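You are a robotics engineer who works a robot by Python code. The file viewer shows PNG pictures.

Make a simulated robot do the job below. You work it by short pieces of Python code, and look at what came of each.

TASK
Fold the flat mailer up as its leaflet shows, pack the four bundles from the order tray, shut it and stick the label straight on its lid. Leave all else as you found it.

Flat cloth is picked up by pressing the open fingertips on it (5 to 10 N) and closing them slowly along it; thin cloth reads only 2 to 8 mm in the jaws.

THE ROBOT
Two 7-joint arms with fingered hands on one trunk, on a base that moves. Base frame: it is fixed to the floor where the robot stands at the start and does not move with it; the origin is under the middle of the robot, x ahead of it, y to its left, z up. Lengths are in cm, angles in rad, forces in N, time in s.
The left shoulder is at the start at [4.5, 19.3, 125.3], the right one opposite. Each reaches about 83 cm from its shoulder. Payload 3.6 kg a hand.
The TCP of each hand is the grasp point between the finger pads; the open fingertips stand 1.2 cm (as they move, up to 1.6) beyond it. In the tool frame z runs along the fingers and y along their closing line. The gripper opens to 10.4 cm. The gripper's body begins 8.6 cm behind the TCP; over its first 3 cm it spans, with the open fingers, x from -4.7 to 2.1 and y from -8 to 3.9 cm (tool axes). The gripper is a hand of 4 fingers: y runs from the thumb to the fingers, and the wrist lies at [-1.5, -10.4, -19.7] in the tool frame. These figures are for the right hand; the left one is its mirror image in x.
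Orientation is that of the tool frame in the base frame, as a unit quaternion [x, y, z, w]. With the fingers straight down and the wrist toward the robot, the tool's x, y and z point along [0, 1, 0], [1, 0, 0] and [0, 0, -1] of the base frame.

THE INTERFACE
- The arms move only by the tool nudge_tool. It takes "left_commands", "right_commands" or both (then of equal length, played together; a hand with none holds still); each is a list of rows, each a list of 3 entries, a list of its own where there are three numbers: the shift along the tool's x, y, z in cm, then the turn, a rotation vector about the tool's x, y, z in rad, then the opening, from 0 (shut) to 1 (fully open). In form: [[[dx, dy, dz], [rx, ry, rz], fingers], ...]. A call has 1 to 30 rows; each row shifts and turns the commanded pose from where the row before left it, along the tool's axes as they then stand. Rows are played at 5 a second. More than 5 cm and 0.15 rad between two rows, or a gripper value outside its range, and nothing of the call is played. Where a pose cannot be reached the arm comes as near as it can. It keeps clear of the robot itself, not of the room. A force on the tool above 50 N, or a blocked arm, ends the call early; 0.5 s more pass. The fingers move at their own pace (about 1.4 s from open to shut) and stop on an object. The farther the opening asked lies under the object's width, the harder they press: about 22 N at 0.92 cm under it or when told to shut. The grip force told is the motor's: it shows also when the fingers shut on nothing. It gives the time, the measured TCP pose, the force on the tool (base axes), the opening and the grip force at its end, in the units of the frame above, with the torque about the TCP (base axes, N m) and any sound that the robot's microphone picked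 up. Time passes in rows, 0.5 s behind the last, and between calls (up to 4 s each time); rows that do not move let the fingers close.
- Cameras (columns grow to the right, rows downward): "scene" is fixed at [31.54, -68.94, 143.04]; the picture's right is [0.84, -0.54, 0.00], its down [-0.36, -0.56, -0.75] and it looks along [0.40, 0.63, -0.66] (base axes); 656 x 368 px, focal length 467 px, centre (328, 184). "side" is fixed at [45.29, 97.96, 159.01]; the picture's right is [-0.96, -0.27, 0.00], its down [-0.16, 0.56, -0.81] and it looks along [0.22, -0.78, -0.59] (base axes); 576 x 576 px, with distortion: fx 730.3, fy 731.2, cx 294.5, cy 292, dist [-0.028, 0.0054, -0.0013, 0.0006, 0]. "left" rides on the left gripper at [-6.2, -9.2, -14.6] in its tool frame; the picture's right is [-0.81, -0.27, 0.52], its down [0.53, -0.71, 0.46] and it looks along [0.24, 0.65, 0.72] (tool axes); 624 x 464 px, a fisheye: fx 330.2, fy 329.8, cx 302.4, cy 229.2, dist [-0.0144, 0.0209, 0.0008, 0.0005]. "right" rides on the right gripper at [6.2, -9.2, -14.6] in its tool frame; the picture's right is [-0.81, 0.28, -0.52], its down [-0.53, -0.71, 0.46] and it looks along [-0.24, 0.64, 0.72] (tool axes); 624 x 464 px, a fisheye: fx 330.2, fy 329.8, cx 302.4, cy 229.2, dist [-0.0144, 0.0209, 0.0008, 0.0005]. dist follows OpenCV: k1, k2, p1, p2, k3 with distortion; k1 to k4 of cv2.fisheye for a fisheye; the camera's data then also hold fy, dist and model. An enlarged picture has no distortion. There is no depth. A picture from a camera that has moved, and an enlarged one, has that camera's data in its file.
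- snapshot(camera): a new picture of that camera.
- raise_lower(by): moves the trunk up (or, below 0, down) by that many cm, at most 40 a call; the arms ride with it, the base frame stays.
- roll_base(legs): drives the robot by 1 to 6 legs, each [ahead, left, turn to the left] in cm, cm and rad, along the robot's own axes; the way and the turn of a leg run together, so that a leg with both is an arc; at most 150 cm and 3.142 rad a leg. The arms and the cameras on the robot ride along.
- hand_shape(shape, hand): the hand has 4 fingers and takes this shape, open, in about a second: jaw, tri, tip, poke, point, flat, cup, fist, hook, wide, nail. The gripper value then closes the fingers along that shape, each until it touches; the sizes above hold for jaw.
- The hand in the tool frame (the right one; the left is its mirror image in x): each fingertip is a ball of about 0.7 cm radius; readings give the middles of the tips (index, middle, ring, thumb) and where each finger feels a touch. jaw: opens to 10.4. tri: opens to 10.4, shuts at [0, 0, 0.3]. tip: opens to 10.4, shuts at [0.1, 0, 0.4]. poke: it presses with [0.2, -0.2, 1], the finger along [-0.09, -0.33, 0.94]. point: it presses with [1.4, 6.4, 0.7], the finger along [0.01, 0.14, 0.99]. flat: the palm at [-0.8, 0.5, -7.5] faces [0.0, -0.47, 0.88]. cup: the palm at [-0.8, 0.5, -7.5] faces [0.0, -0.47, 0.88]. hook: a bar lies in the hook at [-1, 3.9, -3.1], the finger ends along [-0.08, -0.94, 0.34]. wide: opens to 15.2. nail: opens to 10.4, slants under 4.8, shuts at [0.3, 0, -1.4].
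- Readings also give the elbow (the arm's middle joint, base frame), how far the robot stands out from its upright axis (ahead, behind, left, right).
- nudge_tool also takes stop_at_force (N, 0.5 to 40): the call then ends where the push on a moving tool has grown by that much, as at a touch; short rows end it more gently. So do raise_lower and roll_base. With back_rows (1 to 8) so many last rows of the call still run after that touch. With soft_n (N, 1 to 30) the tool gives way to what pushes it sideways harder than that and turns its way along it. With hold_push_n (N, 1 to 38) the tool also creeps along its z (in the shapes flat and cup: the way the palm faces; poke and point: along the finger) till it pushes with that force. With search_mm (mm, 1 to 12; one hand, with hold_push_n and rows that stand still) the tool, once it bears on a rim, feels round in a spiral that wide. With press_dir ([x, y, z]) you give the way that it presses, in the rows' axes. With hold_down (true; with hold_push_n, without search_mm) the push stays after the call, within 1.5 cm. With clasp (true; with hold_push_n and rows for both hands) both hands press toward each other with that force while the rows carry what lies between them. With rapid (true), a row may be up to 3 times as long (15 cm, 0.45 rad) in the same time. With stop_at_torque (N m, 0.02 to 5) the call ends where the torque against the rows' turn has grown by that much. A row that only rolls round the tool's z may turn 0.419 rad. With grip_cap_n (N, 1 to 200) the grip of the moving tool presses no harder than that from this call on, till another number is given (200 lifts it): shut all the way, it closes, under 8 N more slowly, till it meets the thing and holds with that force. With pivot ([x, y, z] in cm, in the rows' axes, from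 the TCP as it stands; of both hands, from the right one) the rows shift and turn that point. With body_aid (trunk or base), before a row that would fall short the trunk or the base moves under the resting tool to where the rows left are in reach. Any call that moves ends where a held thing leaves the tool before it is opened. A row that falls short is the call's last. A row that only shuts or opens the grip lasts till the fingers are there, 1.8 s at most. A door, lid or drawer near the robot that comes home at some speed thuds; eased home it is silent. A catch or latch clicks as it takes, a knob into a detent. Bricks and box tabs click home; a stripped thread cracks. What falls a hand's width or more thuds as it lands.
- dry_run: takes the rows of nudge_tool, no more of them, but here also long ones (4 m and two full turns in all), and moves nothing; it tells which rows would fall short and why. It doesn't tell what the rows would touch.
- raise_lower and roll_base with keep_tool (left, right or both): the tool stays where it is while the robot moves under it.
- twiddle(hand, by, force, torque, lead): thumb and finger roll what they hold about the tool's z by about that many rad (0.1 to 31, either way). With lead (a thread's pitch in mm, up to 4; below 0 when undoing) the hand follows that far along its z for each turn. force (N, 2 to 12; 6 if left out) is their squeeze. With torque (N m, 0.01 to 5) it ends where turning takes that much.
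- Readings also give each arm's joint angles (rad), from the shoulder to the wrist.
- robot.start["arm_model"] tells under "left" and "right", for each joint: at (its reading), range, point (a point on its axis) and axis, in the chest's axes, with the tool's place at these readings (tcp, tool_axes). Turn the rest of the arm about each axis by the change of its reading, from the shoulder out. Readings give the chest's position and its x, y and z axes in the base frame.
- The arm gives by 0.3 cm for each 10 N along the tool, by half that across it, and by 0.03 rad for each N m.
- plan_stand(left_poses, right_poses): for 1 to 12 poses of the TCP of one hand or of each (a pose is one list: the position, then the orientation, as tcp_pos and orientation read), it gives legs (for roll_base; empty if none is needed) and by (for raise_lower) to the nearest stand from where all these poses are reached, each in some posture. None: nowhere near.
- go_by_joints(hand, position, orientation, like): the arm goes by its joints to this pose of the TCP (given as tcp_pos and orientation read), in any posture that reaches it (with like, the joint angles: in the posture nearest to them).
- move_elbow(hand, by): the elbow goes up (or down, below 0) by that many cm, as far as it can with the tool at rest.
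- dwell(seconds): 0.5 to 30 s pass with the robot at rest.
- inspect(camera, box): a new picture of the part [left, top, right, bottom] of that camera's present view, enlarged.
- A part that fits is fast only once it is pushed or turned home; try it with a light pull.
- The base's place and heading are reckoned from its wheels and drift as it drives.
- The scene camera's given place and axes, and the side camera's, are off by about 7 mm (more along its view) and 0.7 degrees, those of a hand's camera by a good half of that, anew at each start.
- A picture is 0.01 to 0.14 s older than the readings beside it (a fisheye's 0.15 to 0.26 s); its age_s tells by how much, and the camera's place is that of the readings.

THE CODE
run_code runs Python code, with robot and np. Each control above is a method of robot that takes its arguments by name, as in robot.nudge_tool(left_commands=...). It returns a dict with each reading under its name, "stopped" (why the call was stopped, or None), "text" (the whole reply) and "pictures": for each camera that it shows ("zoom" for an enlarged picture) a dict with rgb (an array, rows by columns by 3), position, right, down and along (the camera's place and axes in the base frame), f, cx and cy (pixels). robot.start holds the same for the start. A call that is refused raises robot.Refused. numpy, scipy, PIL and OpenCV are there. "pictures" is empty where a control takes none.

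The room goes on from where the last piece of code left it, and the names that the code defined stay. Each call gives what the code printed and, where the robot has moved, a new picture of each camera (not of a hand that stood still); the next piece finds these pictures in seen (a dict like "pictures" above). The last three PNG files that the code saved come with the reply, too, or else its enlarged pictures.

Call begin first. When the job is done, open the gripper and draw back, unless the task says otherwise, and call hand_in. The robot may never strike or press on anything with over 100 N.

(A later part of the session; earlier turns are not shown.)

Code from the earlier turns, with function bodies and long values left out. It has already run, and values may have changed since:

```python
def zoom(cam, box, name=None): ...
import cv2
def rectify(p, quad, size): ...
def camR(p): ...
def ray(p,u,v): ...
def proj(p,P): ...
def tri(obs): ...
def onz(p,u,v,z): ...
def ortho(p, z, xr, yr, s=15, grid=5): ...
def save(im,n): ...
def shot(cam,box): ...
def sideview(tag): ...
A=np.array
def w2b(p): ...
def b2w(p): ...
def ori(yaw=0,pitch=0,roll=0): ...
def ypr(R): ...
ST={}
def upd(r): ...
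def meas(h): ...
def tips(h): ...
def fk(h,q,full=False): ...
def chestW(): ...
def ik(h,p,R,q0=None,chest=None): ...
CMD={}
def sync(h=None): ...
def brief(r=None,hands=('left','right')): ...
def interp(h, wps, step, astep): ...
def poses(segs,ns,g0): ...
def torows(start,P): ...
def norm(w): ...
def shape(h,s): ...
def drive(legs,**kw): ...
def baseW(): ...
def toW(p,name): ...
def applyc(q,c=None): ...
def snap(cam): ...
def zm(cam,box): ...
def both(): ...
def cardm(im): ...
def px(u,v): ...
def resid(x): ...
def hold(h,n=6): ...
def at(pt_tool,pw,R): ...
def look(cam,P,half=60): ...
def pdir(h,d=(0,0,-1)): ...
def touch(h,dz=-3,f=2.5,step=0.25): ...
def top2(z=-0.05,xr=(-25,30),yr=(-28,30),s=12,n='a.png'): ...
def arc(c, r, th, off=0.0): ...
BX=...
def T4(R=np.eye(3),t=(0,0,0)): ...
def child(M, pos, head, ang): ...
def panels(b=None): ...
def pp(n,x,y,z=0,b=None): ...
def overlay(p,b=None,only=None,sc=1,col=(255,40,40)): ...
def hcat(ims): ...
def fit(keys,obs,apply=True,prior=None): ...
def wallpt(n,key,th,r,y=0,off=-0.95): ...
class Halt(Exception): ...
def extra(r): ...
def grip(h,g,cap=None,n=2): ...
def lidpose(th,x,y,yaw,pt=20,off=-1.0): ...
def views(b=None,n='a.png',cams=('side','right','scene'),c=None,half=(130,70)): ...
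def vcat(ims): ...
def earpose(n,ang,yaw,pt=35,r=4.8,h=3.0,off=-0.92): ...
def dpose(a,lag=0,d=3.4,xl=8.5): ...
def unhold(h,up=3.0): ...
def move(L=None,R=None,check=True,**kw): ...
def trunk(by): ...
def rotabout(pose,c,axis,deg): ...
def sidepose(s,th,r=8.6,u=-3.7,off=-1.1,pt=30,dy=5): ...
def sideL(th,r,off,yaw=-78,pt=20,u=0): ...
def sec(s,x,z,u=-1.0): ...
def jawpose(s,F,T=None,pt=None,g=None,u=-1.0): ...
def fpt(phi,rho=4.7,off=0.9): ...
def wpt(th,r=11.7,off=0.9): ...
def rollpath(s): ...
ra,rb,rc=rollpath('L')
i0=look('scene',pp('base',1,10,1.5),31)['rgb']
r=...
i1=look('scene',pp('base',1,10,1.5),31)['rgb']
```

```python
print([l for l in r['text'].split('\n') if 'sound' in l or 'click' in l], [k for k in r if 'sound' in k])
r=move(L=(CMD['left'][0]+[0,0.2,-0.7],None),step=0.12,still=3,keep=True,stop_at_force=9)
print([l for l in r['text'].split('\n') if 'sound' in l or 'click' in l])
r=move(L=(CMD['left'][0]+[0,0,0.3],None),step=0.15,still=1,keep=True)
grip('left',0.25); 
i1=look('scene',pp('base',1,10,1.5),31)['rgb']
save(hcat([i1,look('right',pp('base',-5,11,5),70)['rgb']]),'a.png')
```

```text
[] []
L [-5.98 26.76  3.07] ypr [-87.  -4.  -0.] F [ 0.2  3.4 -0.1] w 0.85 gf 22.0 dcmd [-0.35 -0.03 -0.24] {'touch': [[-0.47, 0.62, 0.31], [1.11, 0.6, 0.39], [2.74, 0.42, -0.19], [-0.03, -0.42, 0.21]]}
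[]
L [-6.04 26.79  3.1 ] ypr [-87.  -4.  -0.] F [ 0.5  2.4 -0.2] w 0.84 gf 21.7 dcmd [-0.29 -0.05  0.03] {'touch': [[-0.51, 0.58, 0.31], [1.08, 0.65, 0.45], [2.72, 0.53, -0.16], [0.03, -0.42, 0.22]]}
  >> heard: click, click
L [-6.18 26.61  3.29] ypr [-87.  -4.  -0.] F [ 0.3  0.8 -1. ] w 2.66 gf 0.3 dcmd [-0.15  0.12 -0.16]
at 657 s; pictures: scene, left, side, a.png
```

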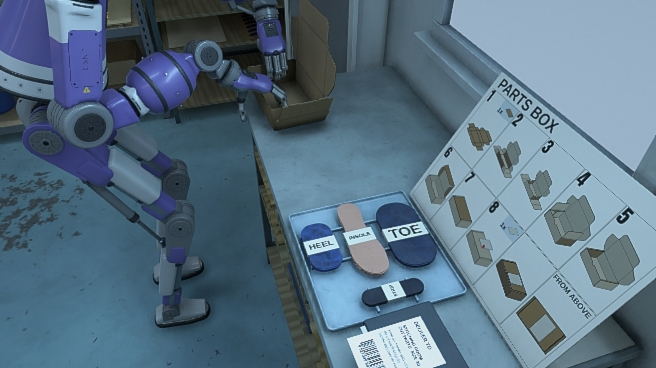

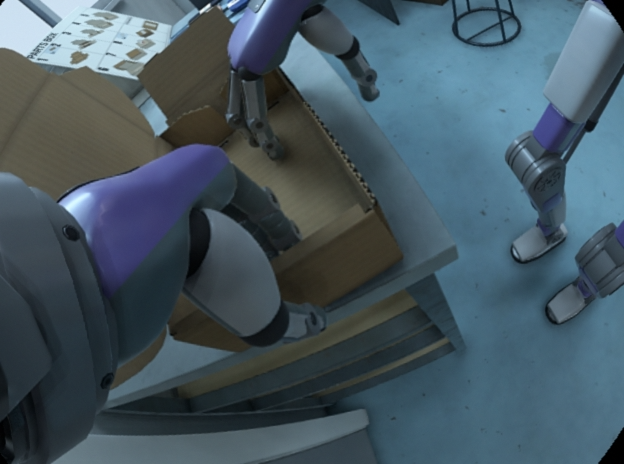

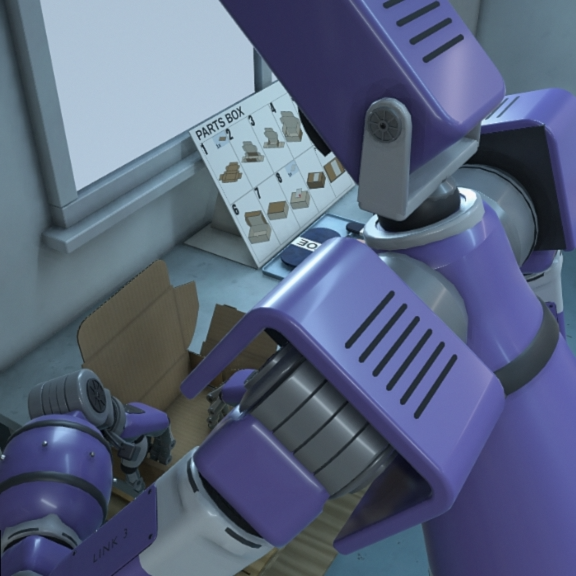

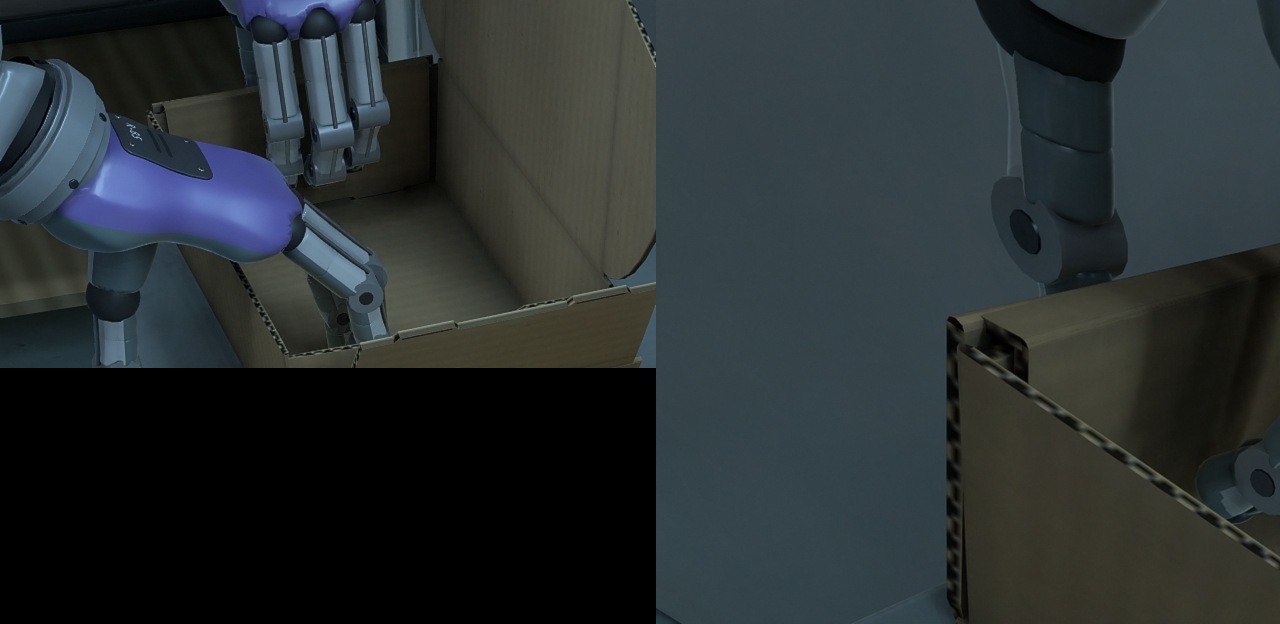

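```python
BX.update(sL=90,rL1=90,rL2=90,B=85,F=87)
Rl=ori(BX['yaw']-90,4,0); pl_=pp('base',-1,11.0,0.18)
move(L=(pl_+[0,0,3.0],Rl,0.8),step=0.6,still=3)
views(None,'b.png',cams=('right','scene','left'),c=pp('base',0,8,5),half=(80,35))
touch('left',-2.6); hold('left',14)
unhold('right',4)
ra,rb,rc=rollpath('R')
pth=[((-12.3,11.8,9.5),ori(3,4,0)),((-17.5,8,11),ori(15,12,0)),((-19,-6,12),ori(45,25,0),0.6),((-10,-13,8),ori(80,40,0)),(ra[0][0]+[0,-3,0.5],ra[0][1],0.6)]
r=move(R=pth,step=1.8,dry=True)
for w in (ra[0],rb[0],rc[1],rc[-1]):
    q,e,pts=ik('right',w[0],w[1]); print(q,round(e,2),pts[3],pts[5])
```

```text
L [-6.15 26.83  3.08] ypr [-87.   4.   0.] F [-0.   0.3  0.4] w 8.36 gf 0.1 dcmd [-0.18 -0.1  -0.08] 
  >> stopped in row 11 (left hand): the force on the tool changed by as much as was asked; the commanded pose now lies on the row's line, as far along as the tool got
STOPPED: stopped in row 11 (left hand): the force on the tool changed by as much as was asked; the commanded pose now lies on the row's line, as far along as the tool got
L [-6.49 26.57  0.85] ypr [-87.   4.   0.] F [ 0.  -0.4  0.2] w 8.37 gf 0.0 dcmd [0. 0. 0.] 
L [-6.34 26.48  0.7 ] ypr [-87.   5.   1.] F [-1.4  2.  10.6] w 8.23 gf 0.1 dcmd [0. 0. 0.] {'touch': [None, [0.85, 4.76, 1.2], None, None]}
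R [-11.76  11.84   3.98] ypr [3. 4. 0.] F [ 0.3 -0.6  1.3] w 8.38 gf 0.1 dcmd [0. 0. 0.] 
right hand would fall short: row 5, 6, 7, 8, 9, 10, 11, 12, 13, 14, 15, 16 (row 5: joint 4 at its end (1 is at the shoulder); short by 0.9 cm and 0.035 rad; the last pose is in reach with the trunk moved by -10.0 cm; with body_aid the robot looks for a place from which the rows are in reach)
right fingertips at the last pose, as now bent (base frame): [[74.6, 6.7, 84.9], [76.3, 6.3, 84.9], [77.8, 5.8, 85.3], [73.8, 0.0, 77.6]]
[ 1.16  0.62 -0.83  0.24  2.37 -1.99 -2.27] 0.62 [-21.19 -14.36  27.21] [ -2.12 -28.64  10.76]
[ 0.96  0.87 -0.89  1.07 -0.53  1.51  1.14] 0.01 [-27.84 -20.29  27.63] [ -2.1  -20.83  14.41]
[ 0.66  0.51 -0.16  1.36  1.77 -1.59 -1.6 ] 0.02 [-31.32 -12.64  19.36] [ -2.55 -13.18  16.22]
[ 0.66  0.42 -0.23  1.69  1.03 -1.68 -1.26] 0.0 [-30.96 -10.07  18.18] [-3.07 -3.98 22.96]
at 664 s; pictures: scene, right, left, side, b.png
```

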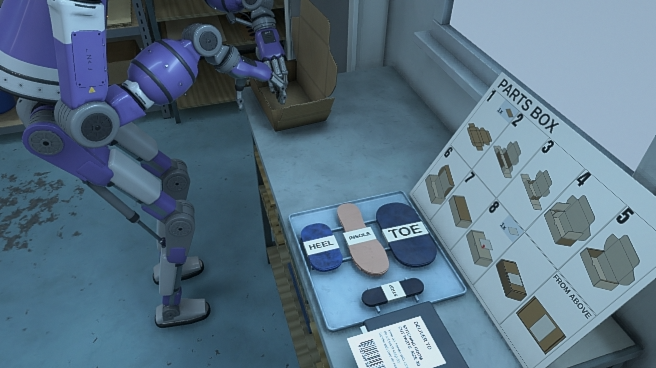

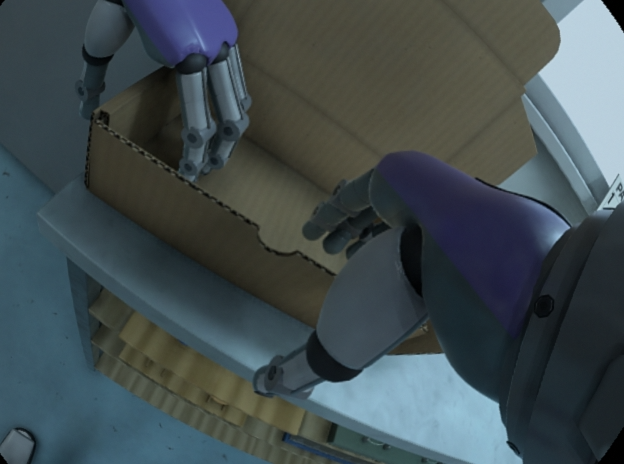

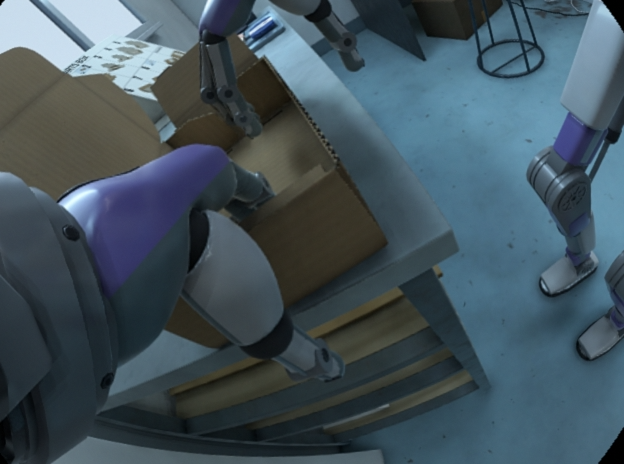

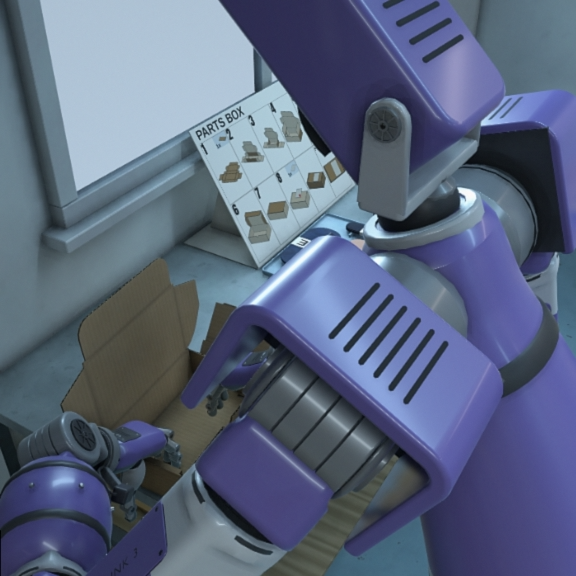

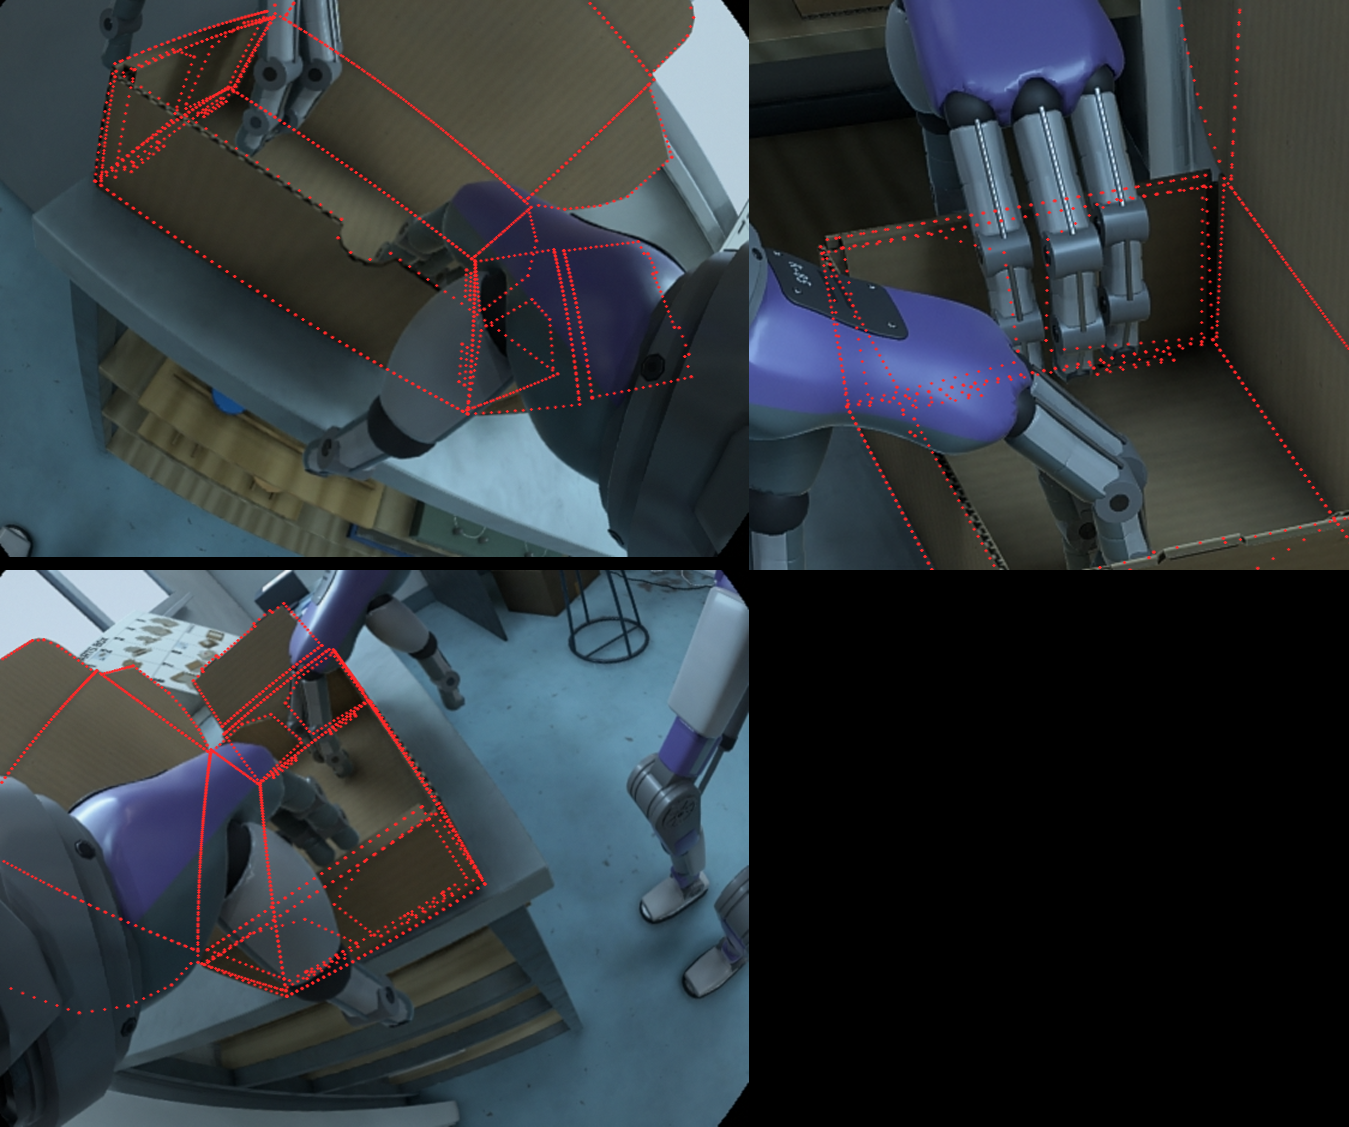

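```python
unhold('left',3)
drive([[-1.5,-9,0]],keep_tool='both'); print(baseW()); brief()
trunk(3)
def rollpath(s):
    a=[jawpose(s,wpt(48,11.5,off=1.7),pt=38,g=0.6),jawpose(s,wpt(60,11.6,1.0),pt=38,g=0.6),jawpose(s,wpt(75),pt=41,g=0.6)]
    b=[jawpose(s,fpt(f),pt=46,g=0.6) for f in(0,15,30,45,58)]
    c=[jawpose(s,fpt(75),pt=42,g=0.6),jawpose(s,fpt(90),(0.92,3.5)),jawpose(s,fpt(105,4.6),(0.92,3.4)),jawpose(s,fpt(120,4.55),(0.92,3.3)),jawpose(s,fpt(135,4.5),(0.92,3.1)),jawpose(s,fpt(150,4.4),(0.92,2.9)),jawpose(s,fpt(165,4.3),(0.92,2.6)),jawpose(s,fpt(180,4.1),(0.92,2.4))]
    return a,b,c
ra,rb,rc=rollpath('R')
pth=[((-11.5,11.8,9.5),ori(8,2,0)),((-10,7,15),ori(30,0,0)),((-9,-8,16),ori(70,10,0),0.6),((-6,-12.5,11),ori(88,30,0)),(ra[0][0]+[0,-3,0.5],ra[0][1],0.6)]
r=move(R=pth+ra+rb+rc,step=1.8,dry=True)
for w in (pth[-1],ra[0],rb[0],rc[1],rc[-1]):
    q,e,pts=ik('right',w[0],w[1]); print(q,round(e,2),pts[3],pts[5])
views(None,'b.png',cams=('right','scene','left'),c=pp('base',0,0,5))
```

```text
L [-6.3  26.56  3.05] ypr [-86.   4.   0.] F [ 0.9 -0.5 -1.1] w 8.35 gf 0.1 dcmd [0. 0. 0.] 
  >> cut short: leg 1
Traceback (most recent call last):
  File "code79", line 3, in <module>
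    drive([[-1.5,-9,0]],keep_tool='both'); print(baseW()); brief()
    ~~~~~^^^^^^^^^^^^^^^^^^^^^^^^^^^^^^^^
  File "code9", line 61, in drive
    r=upd(robot.roll_base(legs=legs,**kw)); extra(r); sync(); print(ST['robot x, y, heading'],r['stopped']); return r
                                            ~~~~~^^^
  File "code32", line 7, in extra
    sync(); raise Halt('fell short')
            ^^^^^^^^^^^^^^^^^^^^^^^^
Halt: fell short
at 667 s; pictures: scene, left, side
```

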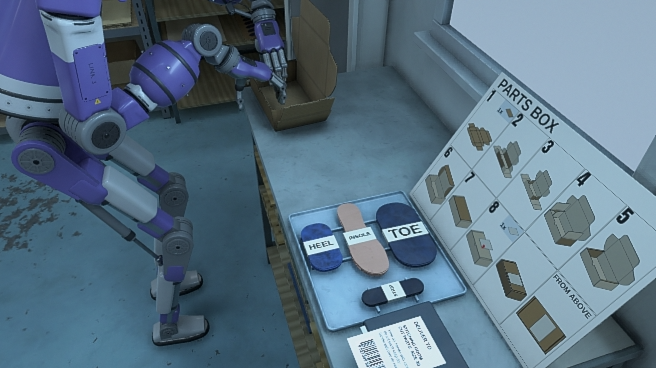

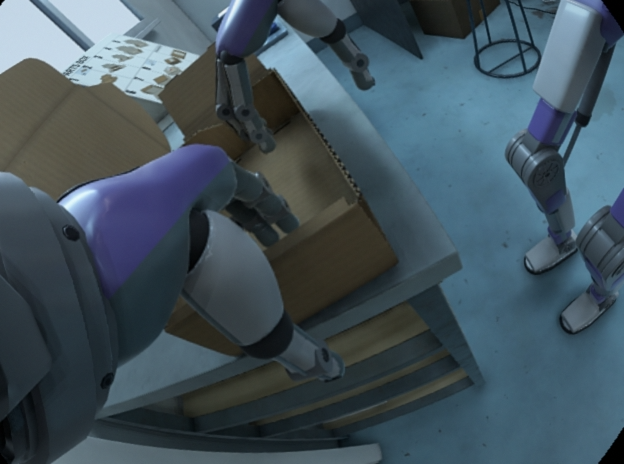

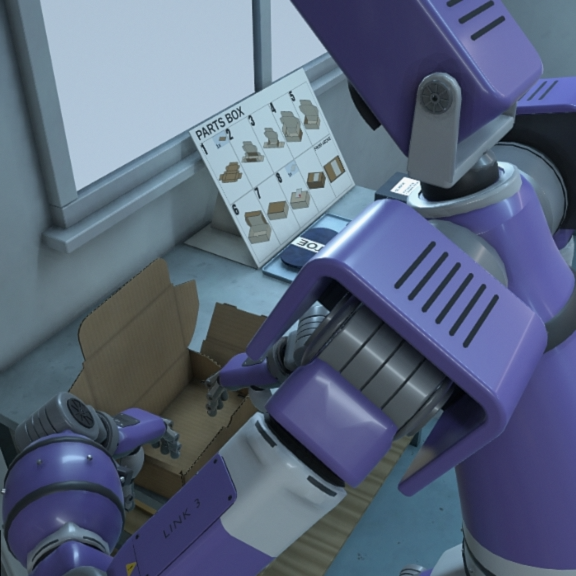

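```python
print(baseW(),ST['right_joint angles'],ST['left_joint angles']); brief()
def rollpath(s):
    a=[jawpose(s,wpt(48,11.5,off=1.7),pt=38,g=0.6),jawpose(s,wpt(60,11.6,1.0),pt=38,g=0.6),jawpose(s,wpt(75),pt=41,g=0.6)]
    b=[jawpose(s,fpt(f),pt=46,g=0.6) for f in(0,15,30,45,58)]
    c=[jawpose(s,fpt(75),pt=42,g=0.6),jawpose(s,fpt(90),(0.92,3.5)),jawpose(s,fpt(105,4.6),(0.92,3.4)),jawpose(s,fpt(120,4.55),(0.92,3.3)),jawpose(s,fpt(135,4.5),(0.92,3.1)),jawpose(s,fpt(150,4.4),(0.92,2.9)),jawpose(s,fpt(165,4.3),(0.92,2.6)),jawpose(s,fpt(180,4.1),(0.92,2.4))]
    return a,b,c
ra,rb,rc=rollpath('R')
pth=[((-11.0,11.8,9.5),ori(10,0,0)),((-8,7,15),ori(35,-5,0)),((-6,-8,16),ori(70,5,0),0.6),((-6,-12.5,11),ori(88,30,0)),(ra[0][0]+[0,-3,0.5],ra[0][1],0.6)]
r=move(R=pth,step=1.8,dry=True)
for w in (pth[-1],ra[0],rb[0],rc[1],rc[-1]):
    q,e,pts=ik('right',w[0],w[1]); print(q,round(e,2),pts[3],pts[5])
views(None,'b.png',cams=('right','scene','left'),c=pp('base',0,0,5))
```

```text
(array([-47.58,  14.65]), -0.0025000000000000022) [0.154, 0.045, -0.574, 2.203, -0.417, -1.307, 0.445] [0.909, 0.813, -0.871, 1.738, -1.667, 1.038, 2.145]
L [-6.32 26.6   3.01] ypr [-87.   4.  -0.] F [ 0.5 -0.4  0.3] w 8.35 gf 0.0 dcmd [0. 0. 0.] 
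R [-11.85  12.11   3.84] ypr [3. 4. 0.] F [0.5 0.5 0.7] w 8.38 gf 0.1 dcmd [0. 0. 0.] 
every row is in reach
right fingertips at the last pose, as now bent (base frame): [[74.7, 6.7, 84.7], [76.3, 6.3, 84.7], [77.9, 5.8, 85.1], [73.6, -1.1, 78.7]]
[ 0.87  0.45  0.18  0.86  1.53 -1.99 -1.86] 0.01 [-26.93 -18.66  21.68] [ -1.68 -31.02  14.77]
[ 0.83  0.36  0.25  0.96  1.44 -1.99 -1.81] 0.01 [-27.46 -16.21  20.09] [ -1.68 -28.02  14.27]
[ 0.72  0.28  0.14  1.23  1.66 -1.85 -1.6 ] 0.01 [-30.05 -13.62  17.82] [ -2.1  -20.72  15.25]
[ 0.67  0.08  0.17  1.4   1.29 -1.84 -1.55] 0.01 [-30.95  -7.67  16.2 ] [ -2.53 -13.18  16.22]
[ 0.72  0.31 -0.34  1.66  0.94 -1.64 -1.17] 0.01 [-30.03 -13.1   17.66] [-3.06 -3.98 22.95]
at 667 s; pictures: scene, side, b.png
```

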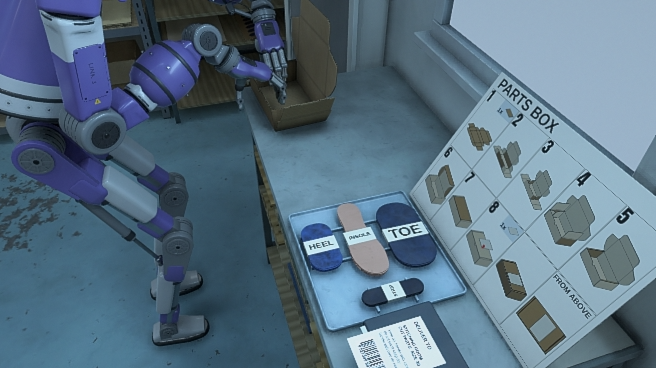

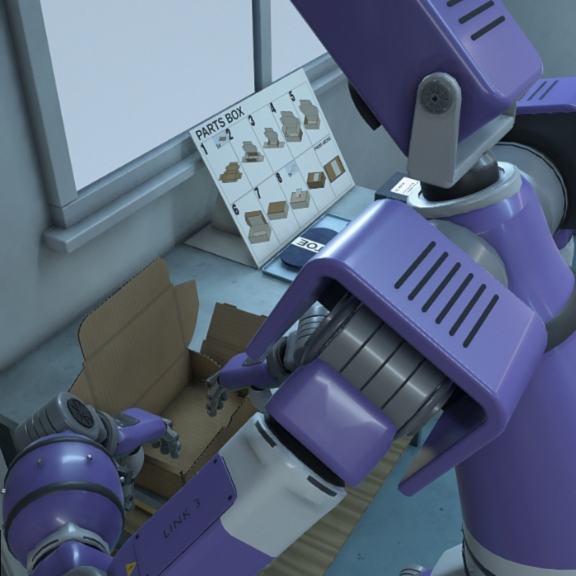

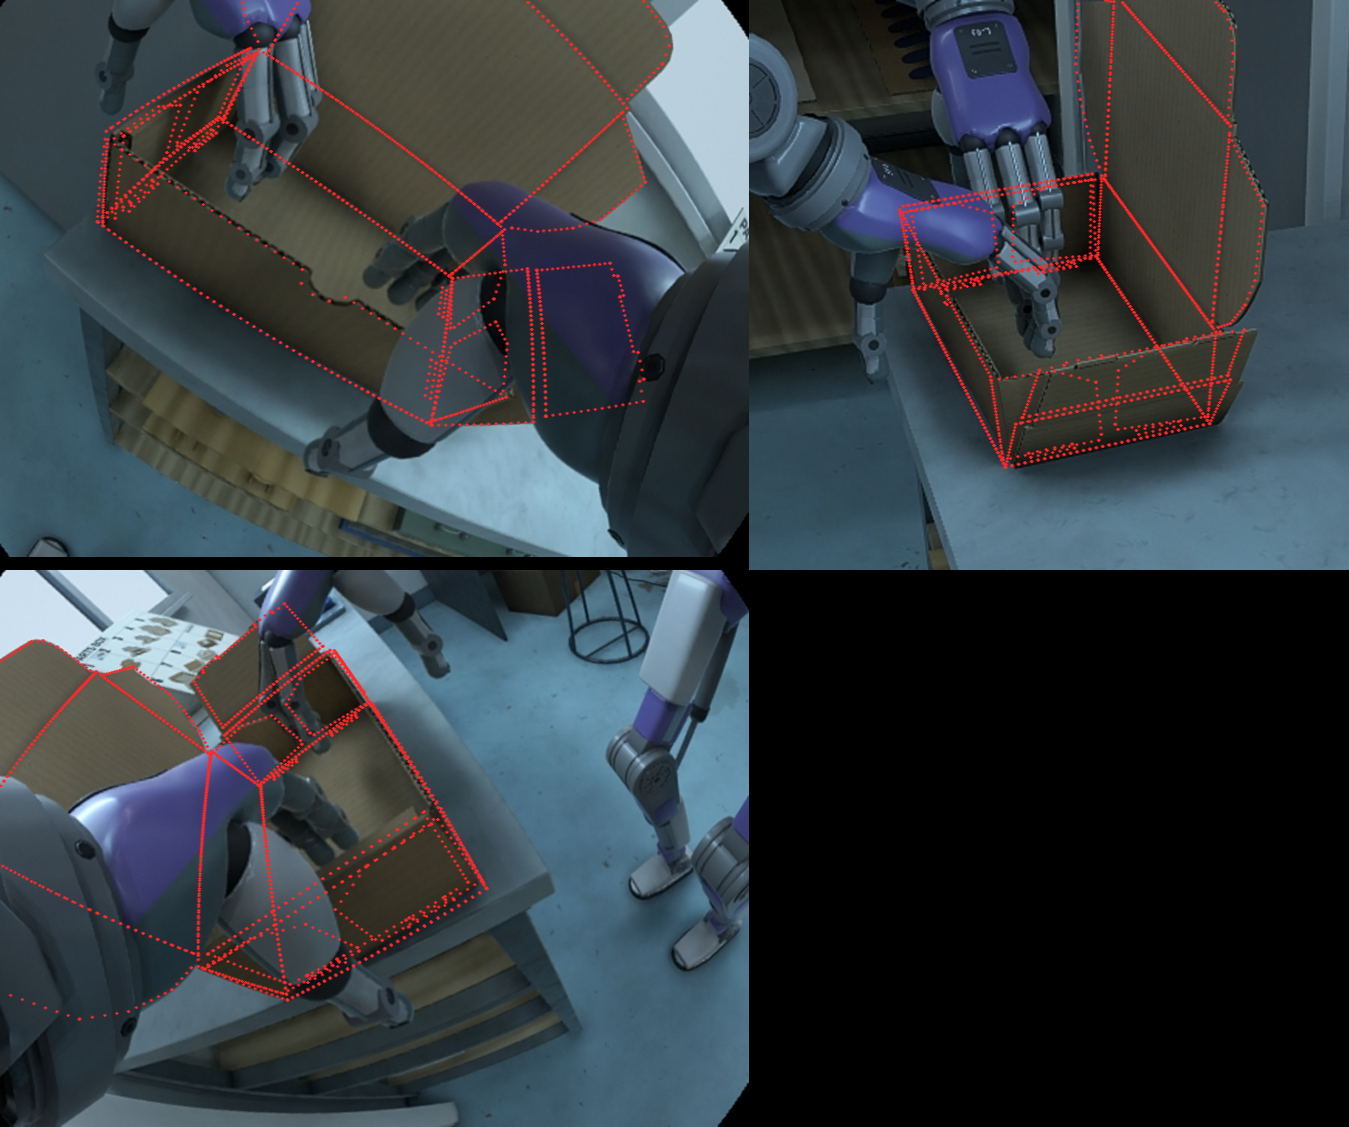

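```python
move(R=pth[:3],step=1.8)
touch('left',-2.8); hold('left',14)
pr=snap('right'); ps=look('scene',pp('base',0,-3,5),45); pl=snap('left')
save(vcat([hcat([overlay(pr,sc=1.5),overlay(pl,sc=1.5)]),hcat([overlay(ps,sc=1.45),cv2.resize(ps['rgb'],None,fx=1.45,fy=1.45)])]),'a.png')
```

```text
R [-5.89 -8.38 15.97] ypr [70.  5. -0.] F [0.1 0.4 0.2] w 6.27 gf 0.1 dcmd [-0.11  0.38  0.03] 
  >> stopped in row 11 (left hand): the force on the tool changed by as much as was asked; the commanded pose now lies on the row's line, as far along as the tool got
STOPPED: stopped in row 11 (left hand): the force on the tool changed by as much as was asked; the commanded pose now lies on the row's line, as far along as the tool got
L [-6.32 26.53  0.9 ] ypr [-87.   4.  -0.] F [-0.3 -0.9  0.7] w 8.35 gf 0.1 dcmd [0. 0. 0.] {'touch': [None, [0.67, 5.03, 1.15], None, None]}
L [-6.3  26.38  0.66] ypr [-86.   5.   1.] F [-0.3  1.7 10.8] w 8.26 gf 0.0 dcmd [0. 0. 0.] {'touch': [None, [0.79, 4.85, 1.05], None, None]}
at 675 s; pictures: scene, right, left, side, a.png
```

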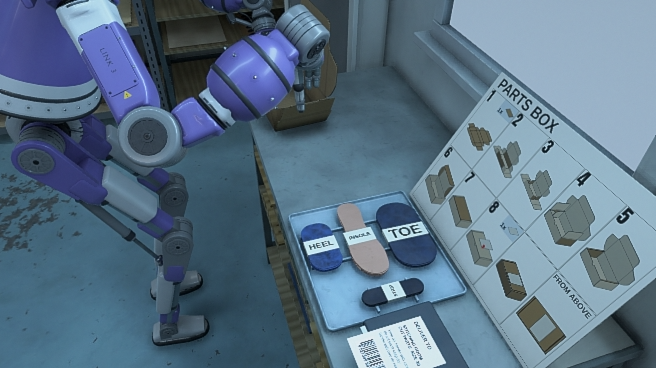

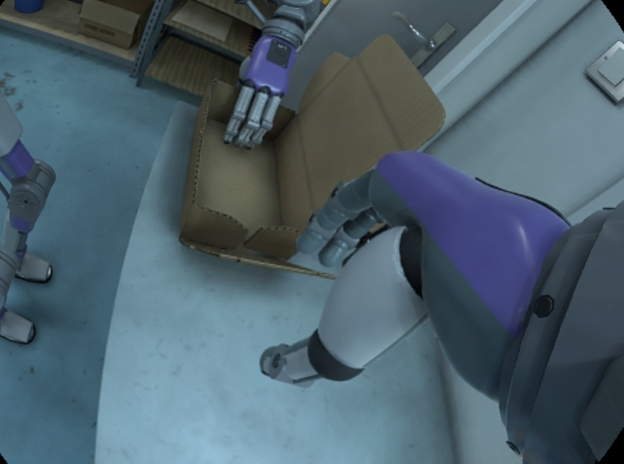

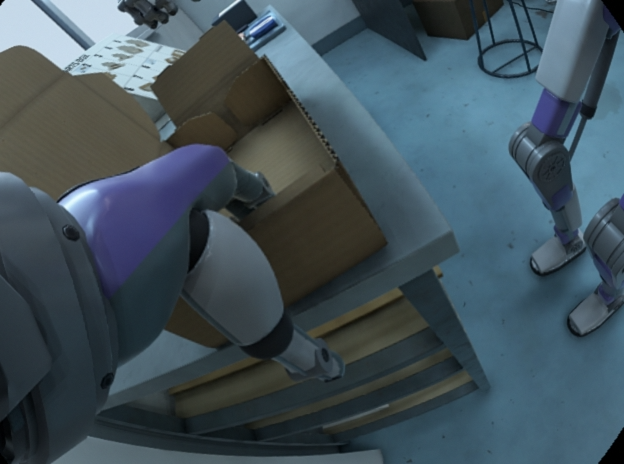

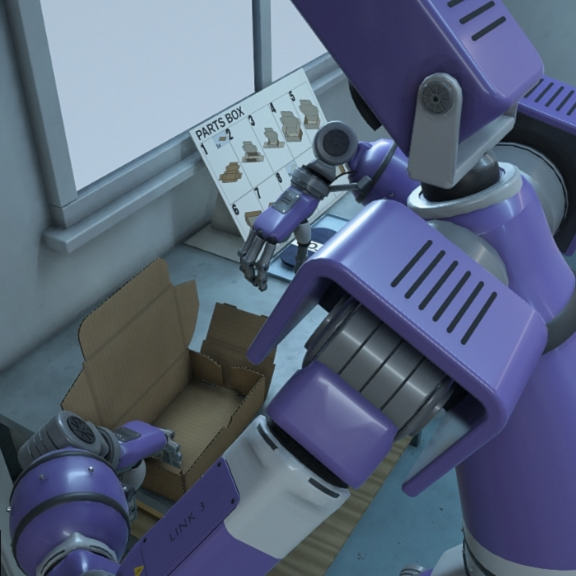

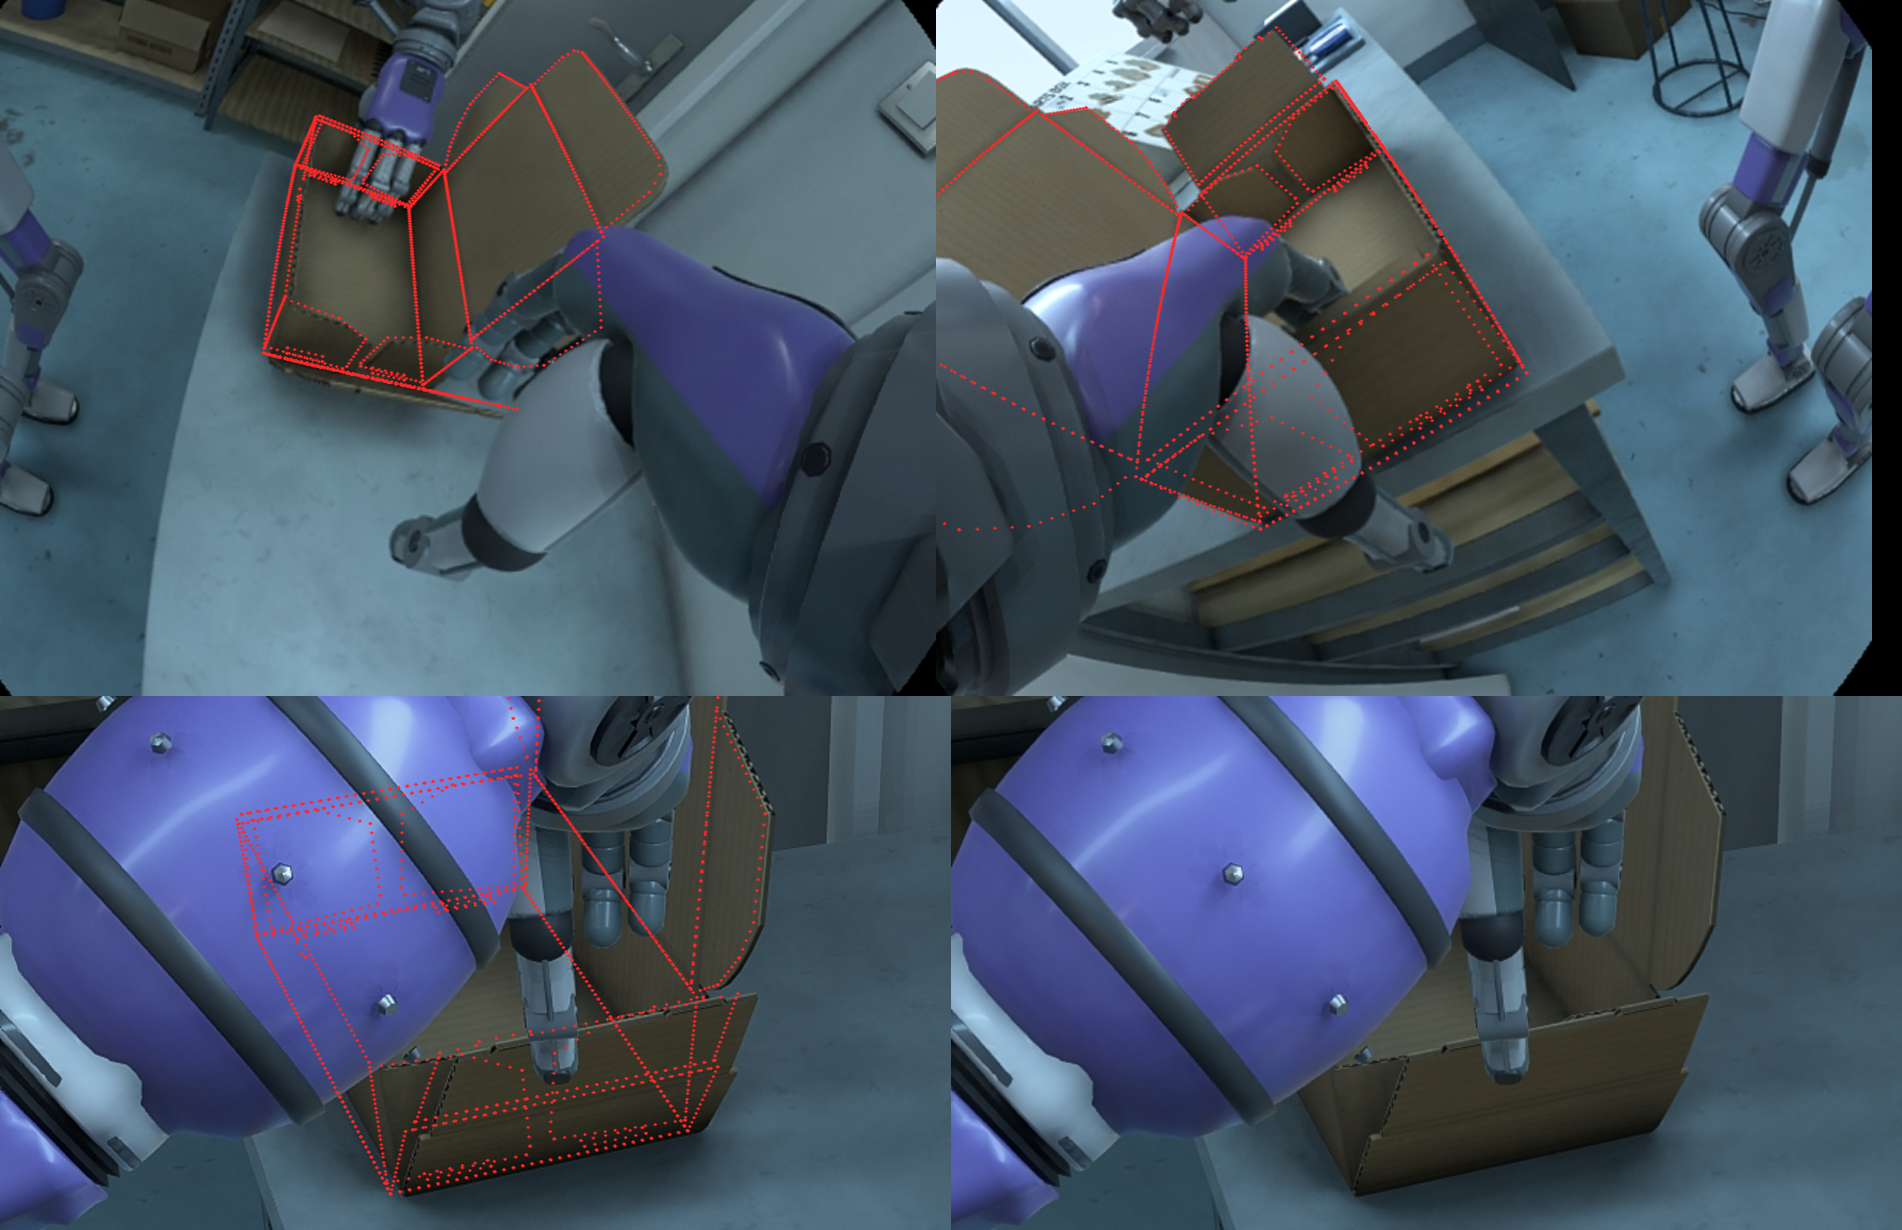

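```python
import inspect as _i
print(BX)
BX.update(u=-4.35,v=15.3,yaw=3.8)
views(BX)
```

```text
{'u': -4.7, 'v': 15.8, 'yaw': 3.3, 'z': -0.18, 'F': 87, 'B': 85, 'lid': 0, 'tuck': 0, 'dL': 6, 'dR': 0, 'eFL': 88, 'eFR': 85, 'eBL': 88, 'eBR': 89, 'sL': 90, 'sR': 57, 'rL1': 90, 'rL2': 90, 'rR1': 0, 'rR2': 0}
at 675 s; pictures: a.png
```

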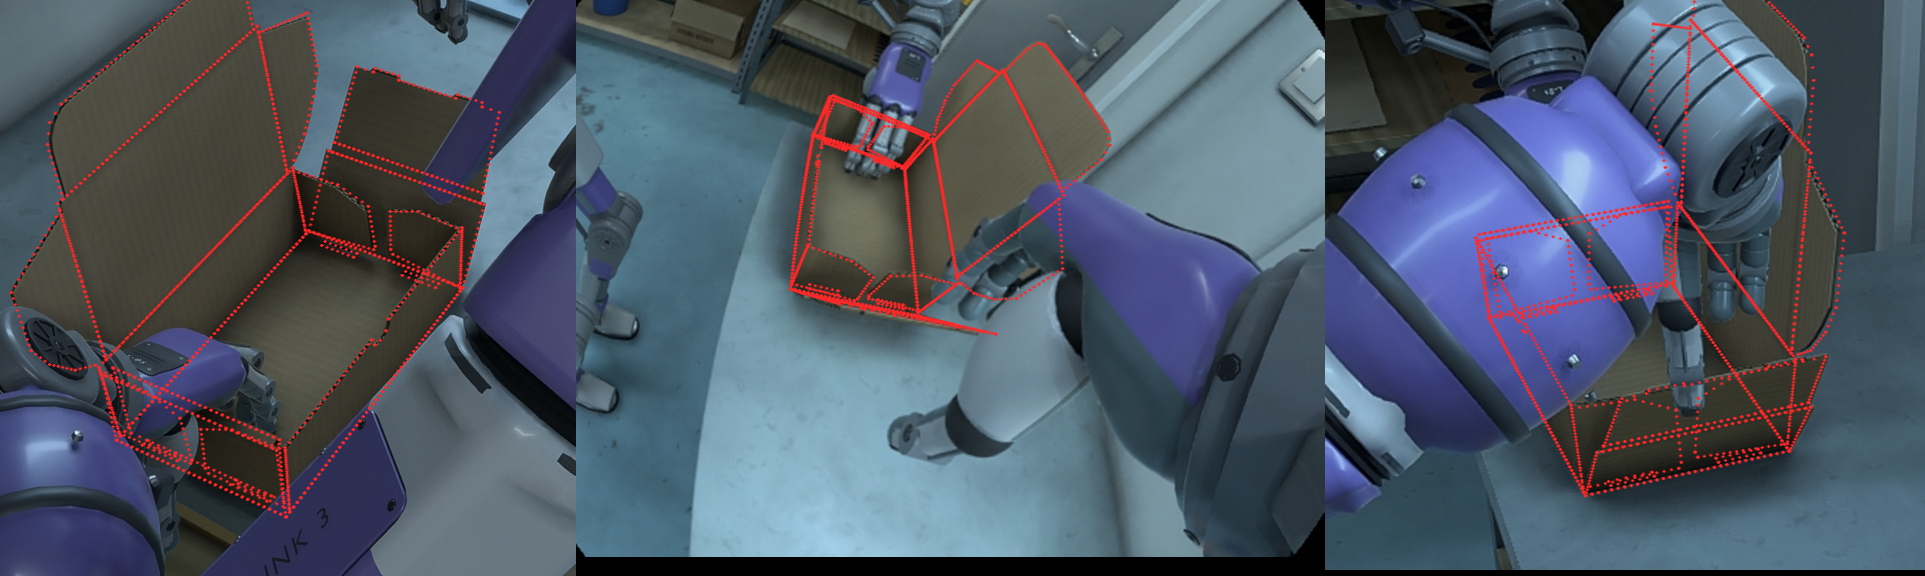

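```python
p1=look('side',pp('base',0,-11,5),60); p2=look('scene',pp('base',0,-11,5),45)
save(hcat([overlay(p1,BX,sc=1.3),overlay(p2,BX,sc=1.5)]),'a.png')
```

```text
at 675 s; pictures: a.png
```

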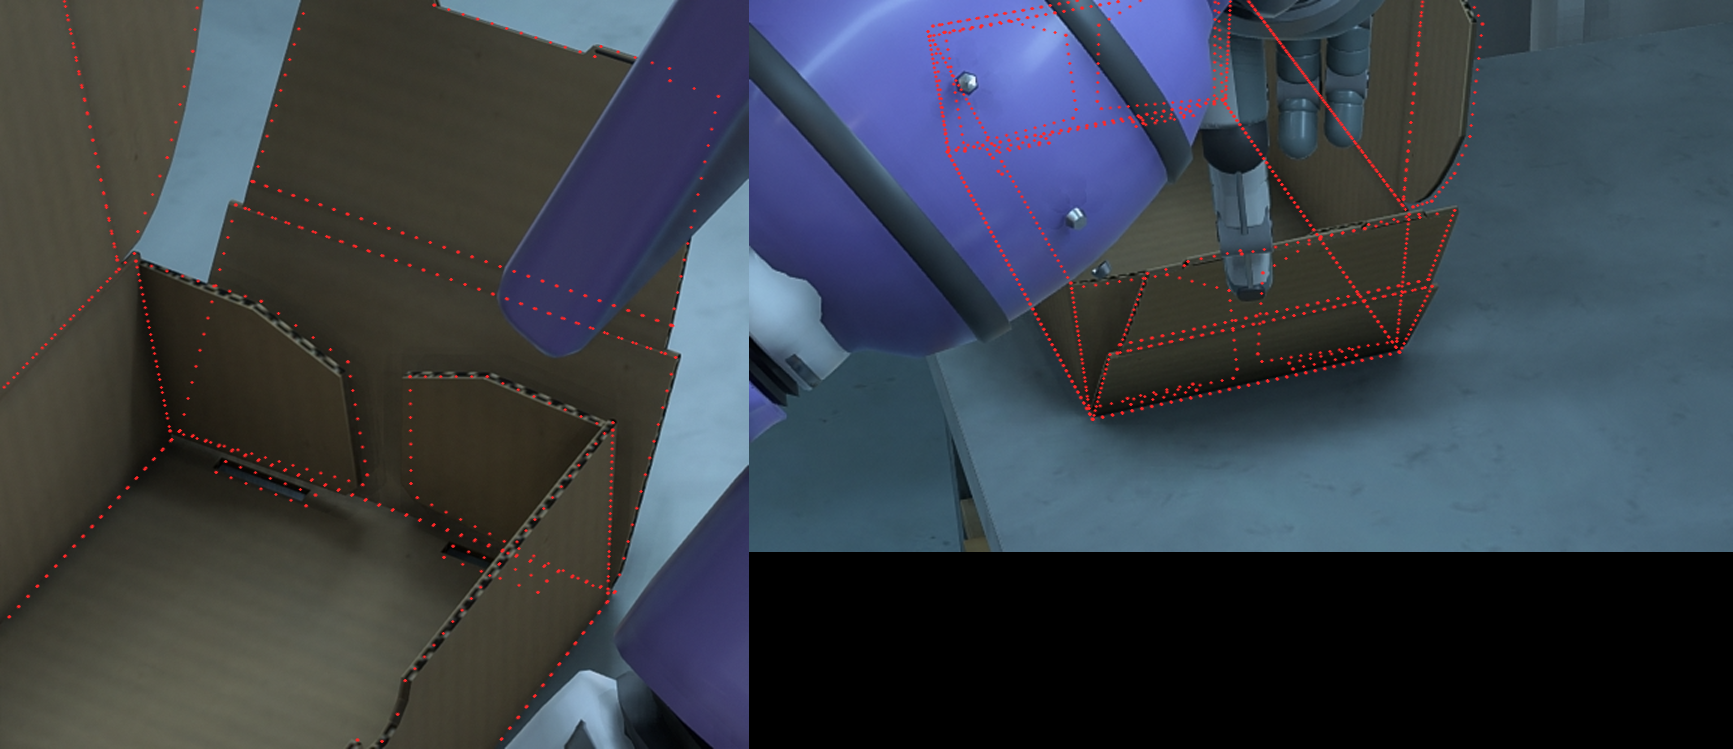

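```python
ra,rb,rc=rollpath('R')
print([ (w[0].round(1),ypr(w[1]).round(0),w[2]) for w in ra+rb+rc])
print(pth[3:][0][0], pth[3:][1][0])
wp=[(A([-6,-12.5,11.]),ori(88,30,0),0.6),(ra[0][0]+[0,-3,0.5],ra[0][1],0.6)]
move(R=wp+ra+rb+rc,dry=True,step=5,astep=0.3)
move(R=wp,step=1.5,astep=0.08,still=2)
views(BX)
```

```text
[(array([-3.8, -8.3,  5.2]), array([94., 38.,  0.]), 0.6), (array([-3.9, -6. ,  7.3]), array([94., 38.,  0.]), 0.6), (array([-4.1, -3.1,  8.6]), array([94., 41., -0.]), 0.6), (array([-4.3,  0.1,  9.1]), array([94., 46.,  0.]), 0.6), (array([-4.4,  1.5,  9.1]), array([94., 46.,  0.]), 0.6), (array([-4.5,  2.8,  8.9]), array([94., 46.,  0.]), 0.6), (array([-4.6,  4. ,  8.3]), array([94., 46.,  0.]), 0.6), (array([-4.7,  4.9,  7.5]), array([94., 46.,  0.]), 0.6), (array([-4.7,  5.6,  6.5]), array([94., 42.,  0.]), 0.6), (array([-4.7,  5.9,  5.7]), array([94., 34.,  0.]), 0.582), (array([-4.7,  5.9,  5. ]), array([94., 25.,  0.]), 0.528), (array([-4.7,  5.9,  4.4]), array([94., 17., -0.]), 0.467), (array([-4.7,  5.7,  3.7]), array([94.,  9.,  0.]), 0.397), (array([-4.7,  5.3,  3.1]), array([94.,  1.,  0.]), 0.313), (array([-4.7,  4.8,  2.7]), array([94., -3.,  0.]), 0.219), (array([-4.6,  4.3,  2.5]), array([94., -4., -0.]), 0.116)]
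(-6, -12.5, 11) [ -4.34 -10.77   5.65]
every row is in reach
right fingertips at the last pose, as now bent (base frame): [[78.3, 21.0, 78.1], [80.0, 20.7, 78.1], [81.6, 20.5, 78.5], [77.4, 13.4, 78.8]]
R [ -3.87 -11.31   5.69] ypr [94. 38. -0.] F [-0.1 -0.1 -0.5] w 6.27 gf 0.1 dcmd [ 0.08  0.05 -0.04]
at 678 s; pictures: scene, right, side, a.png
```

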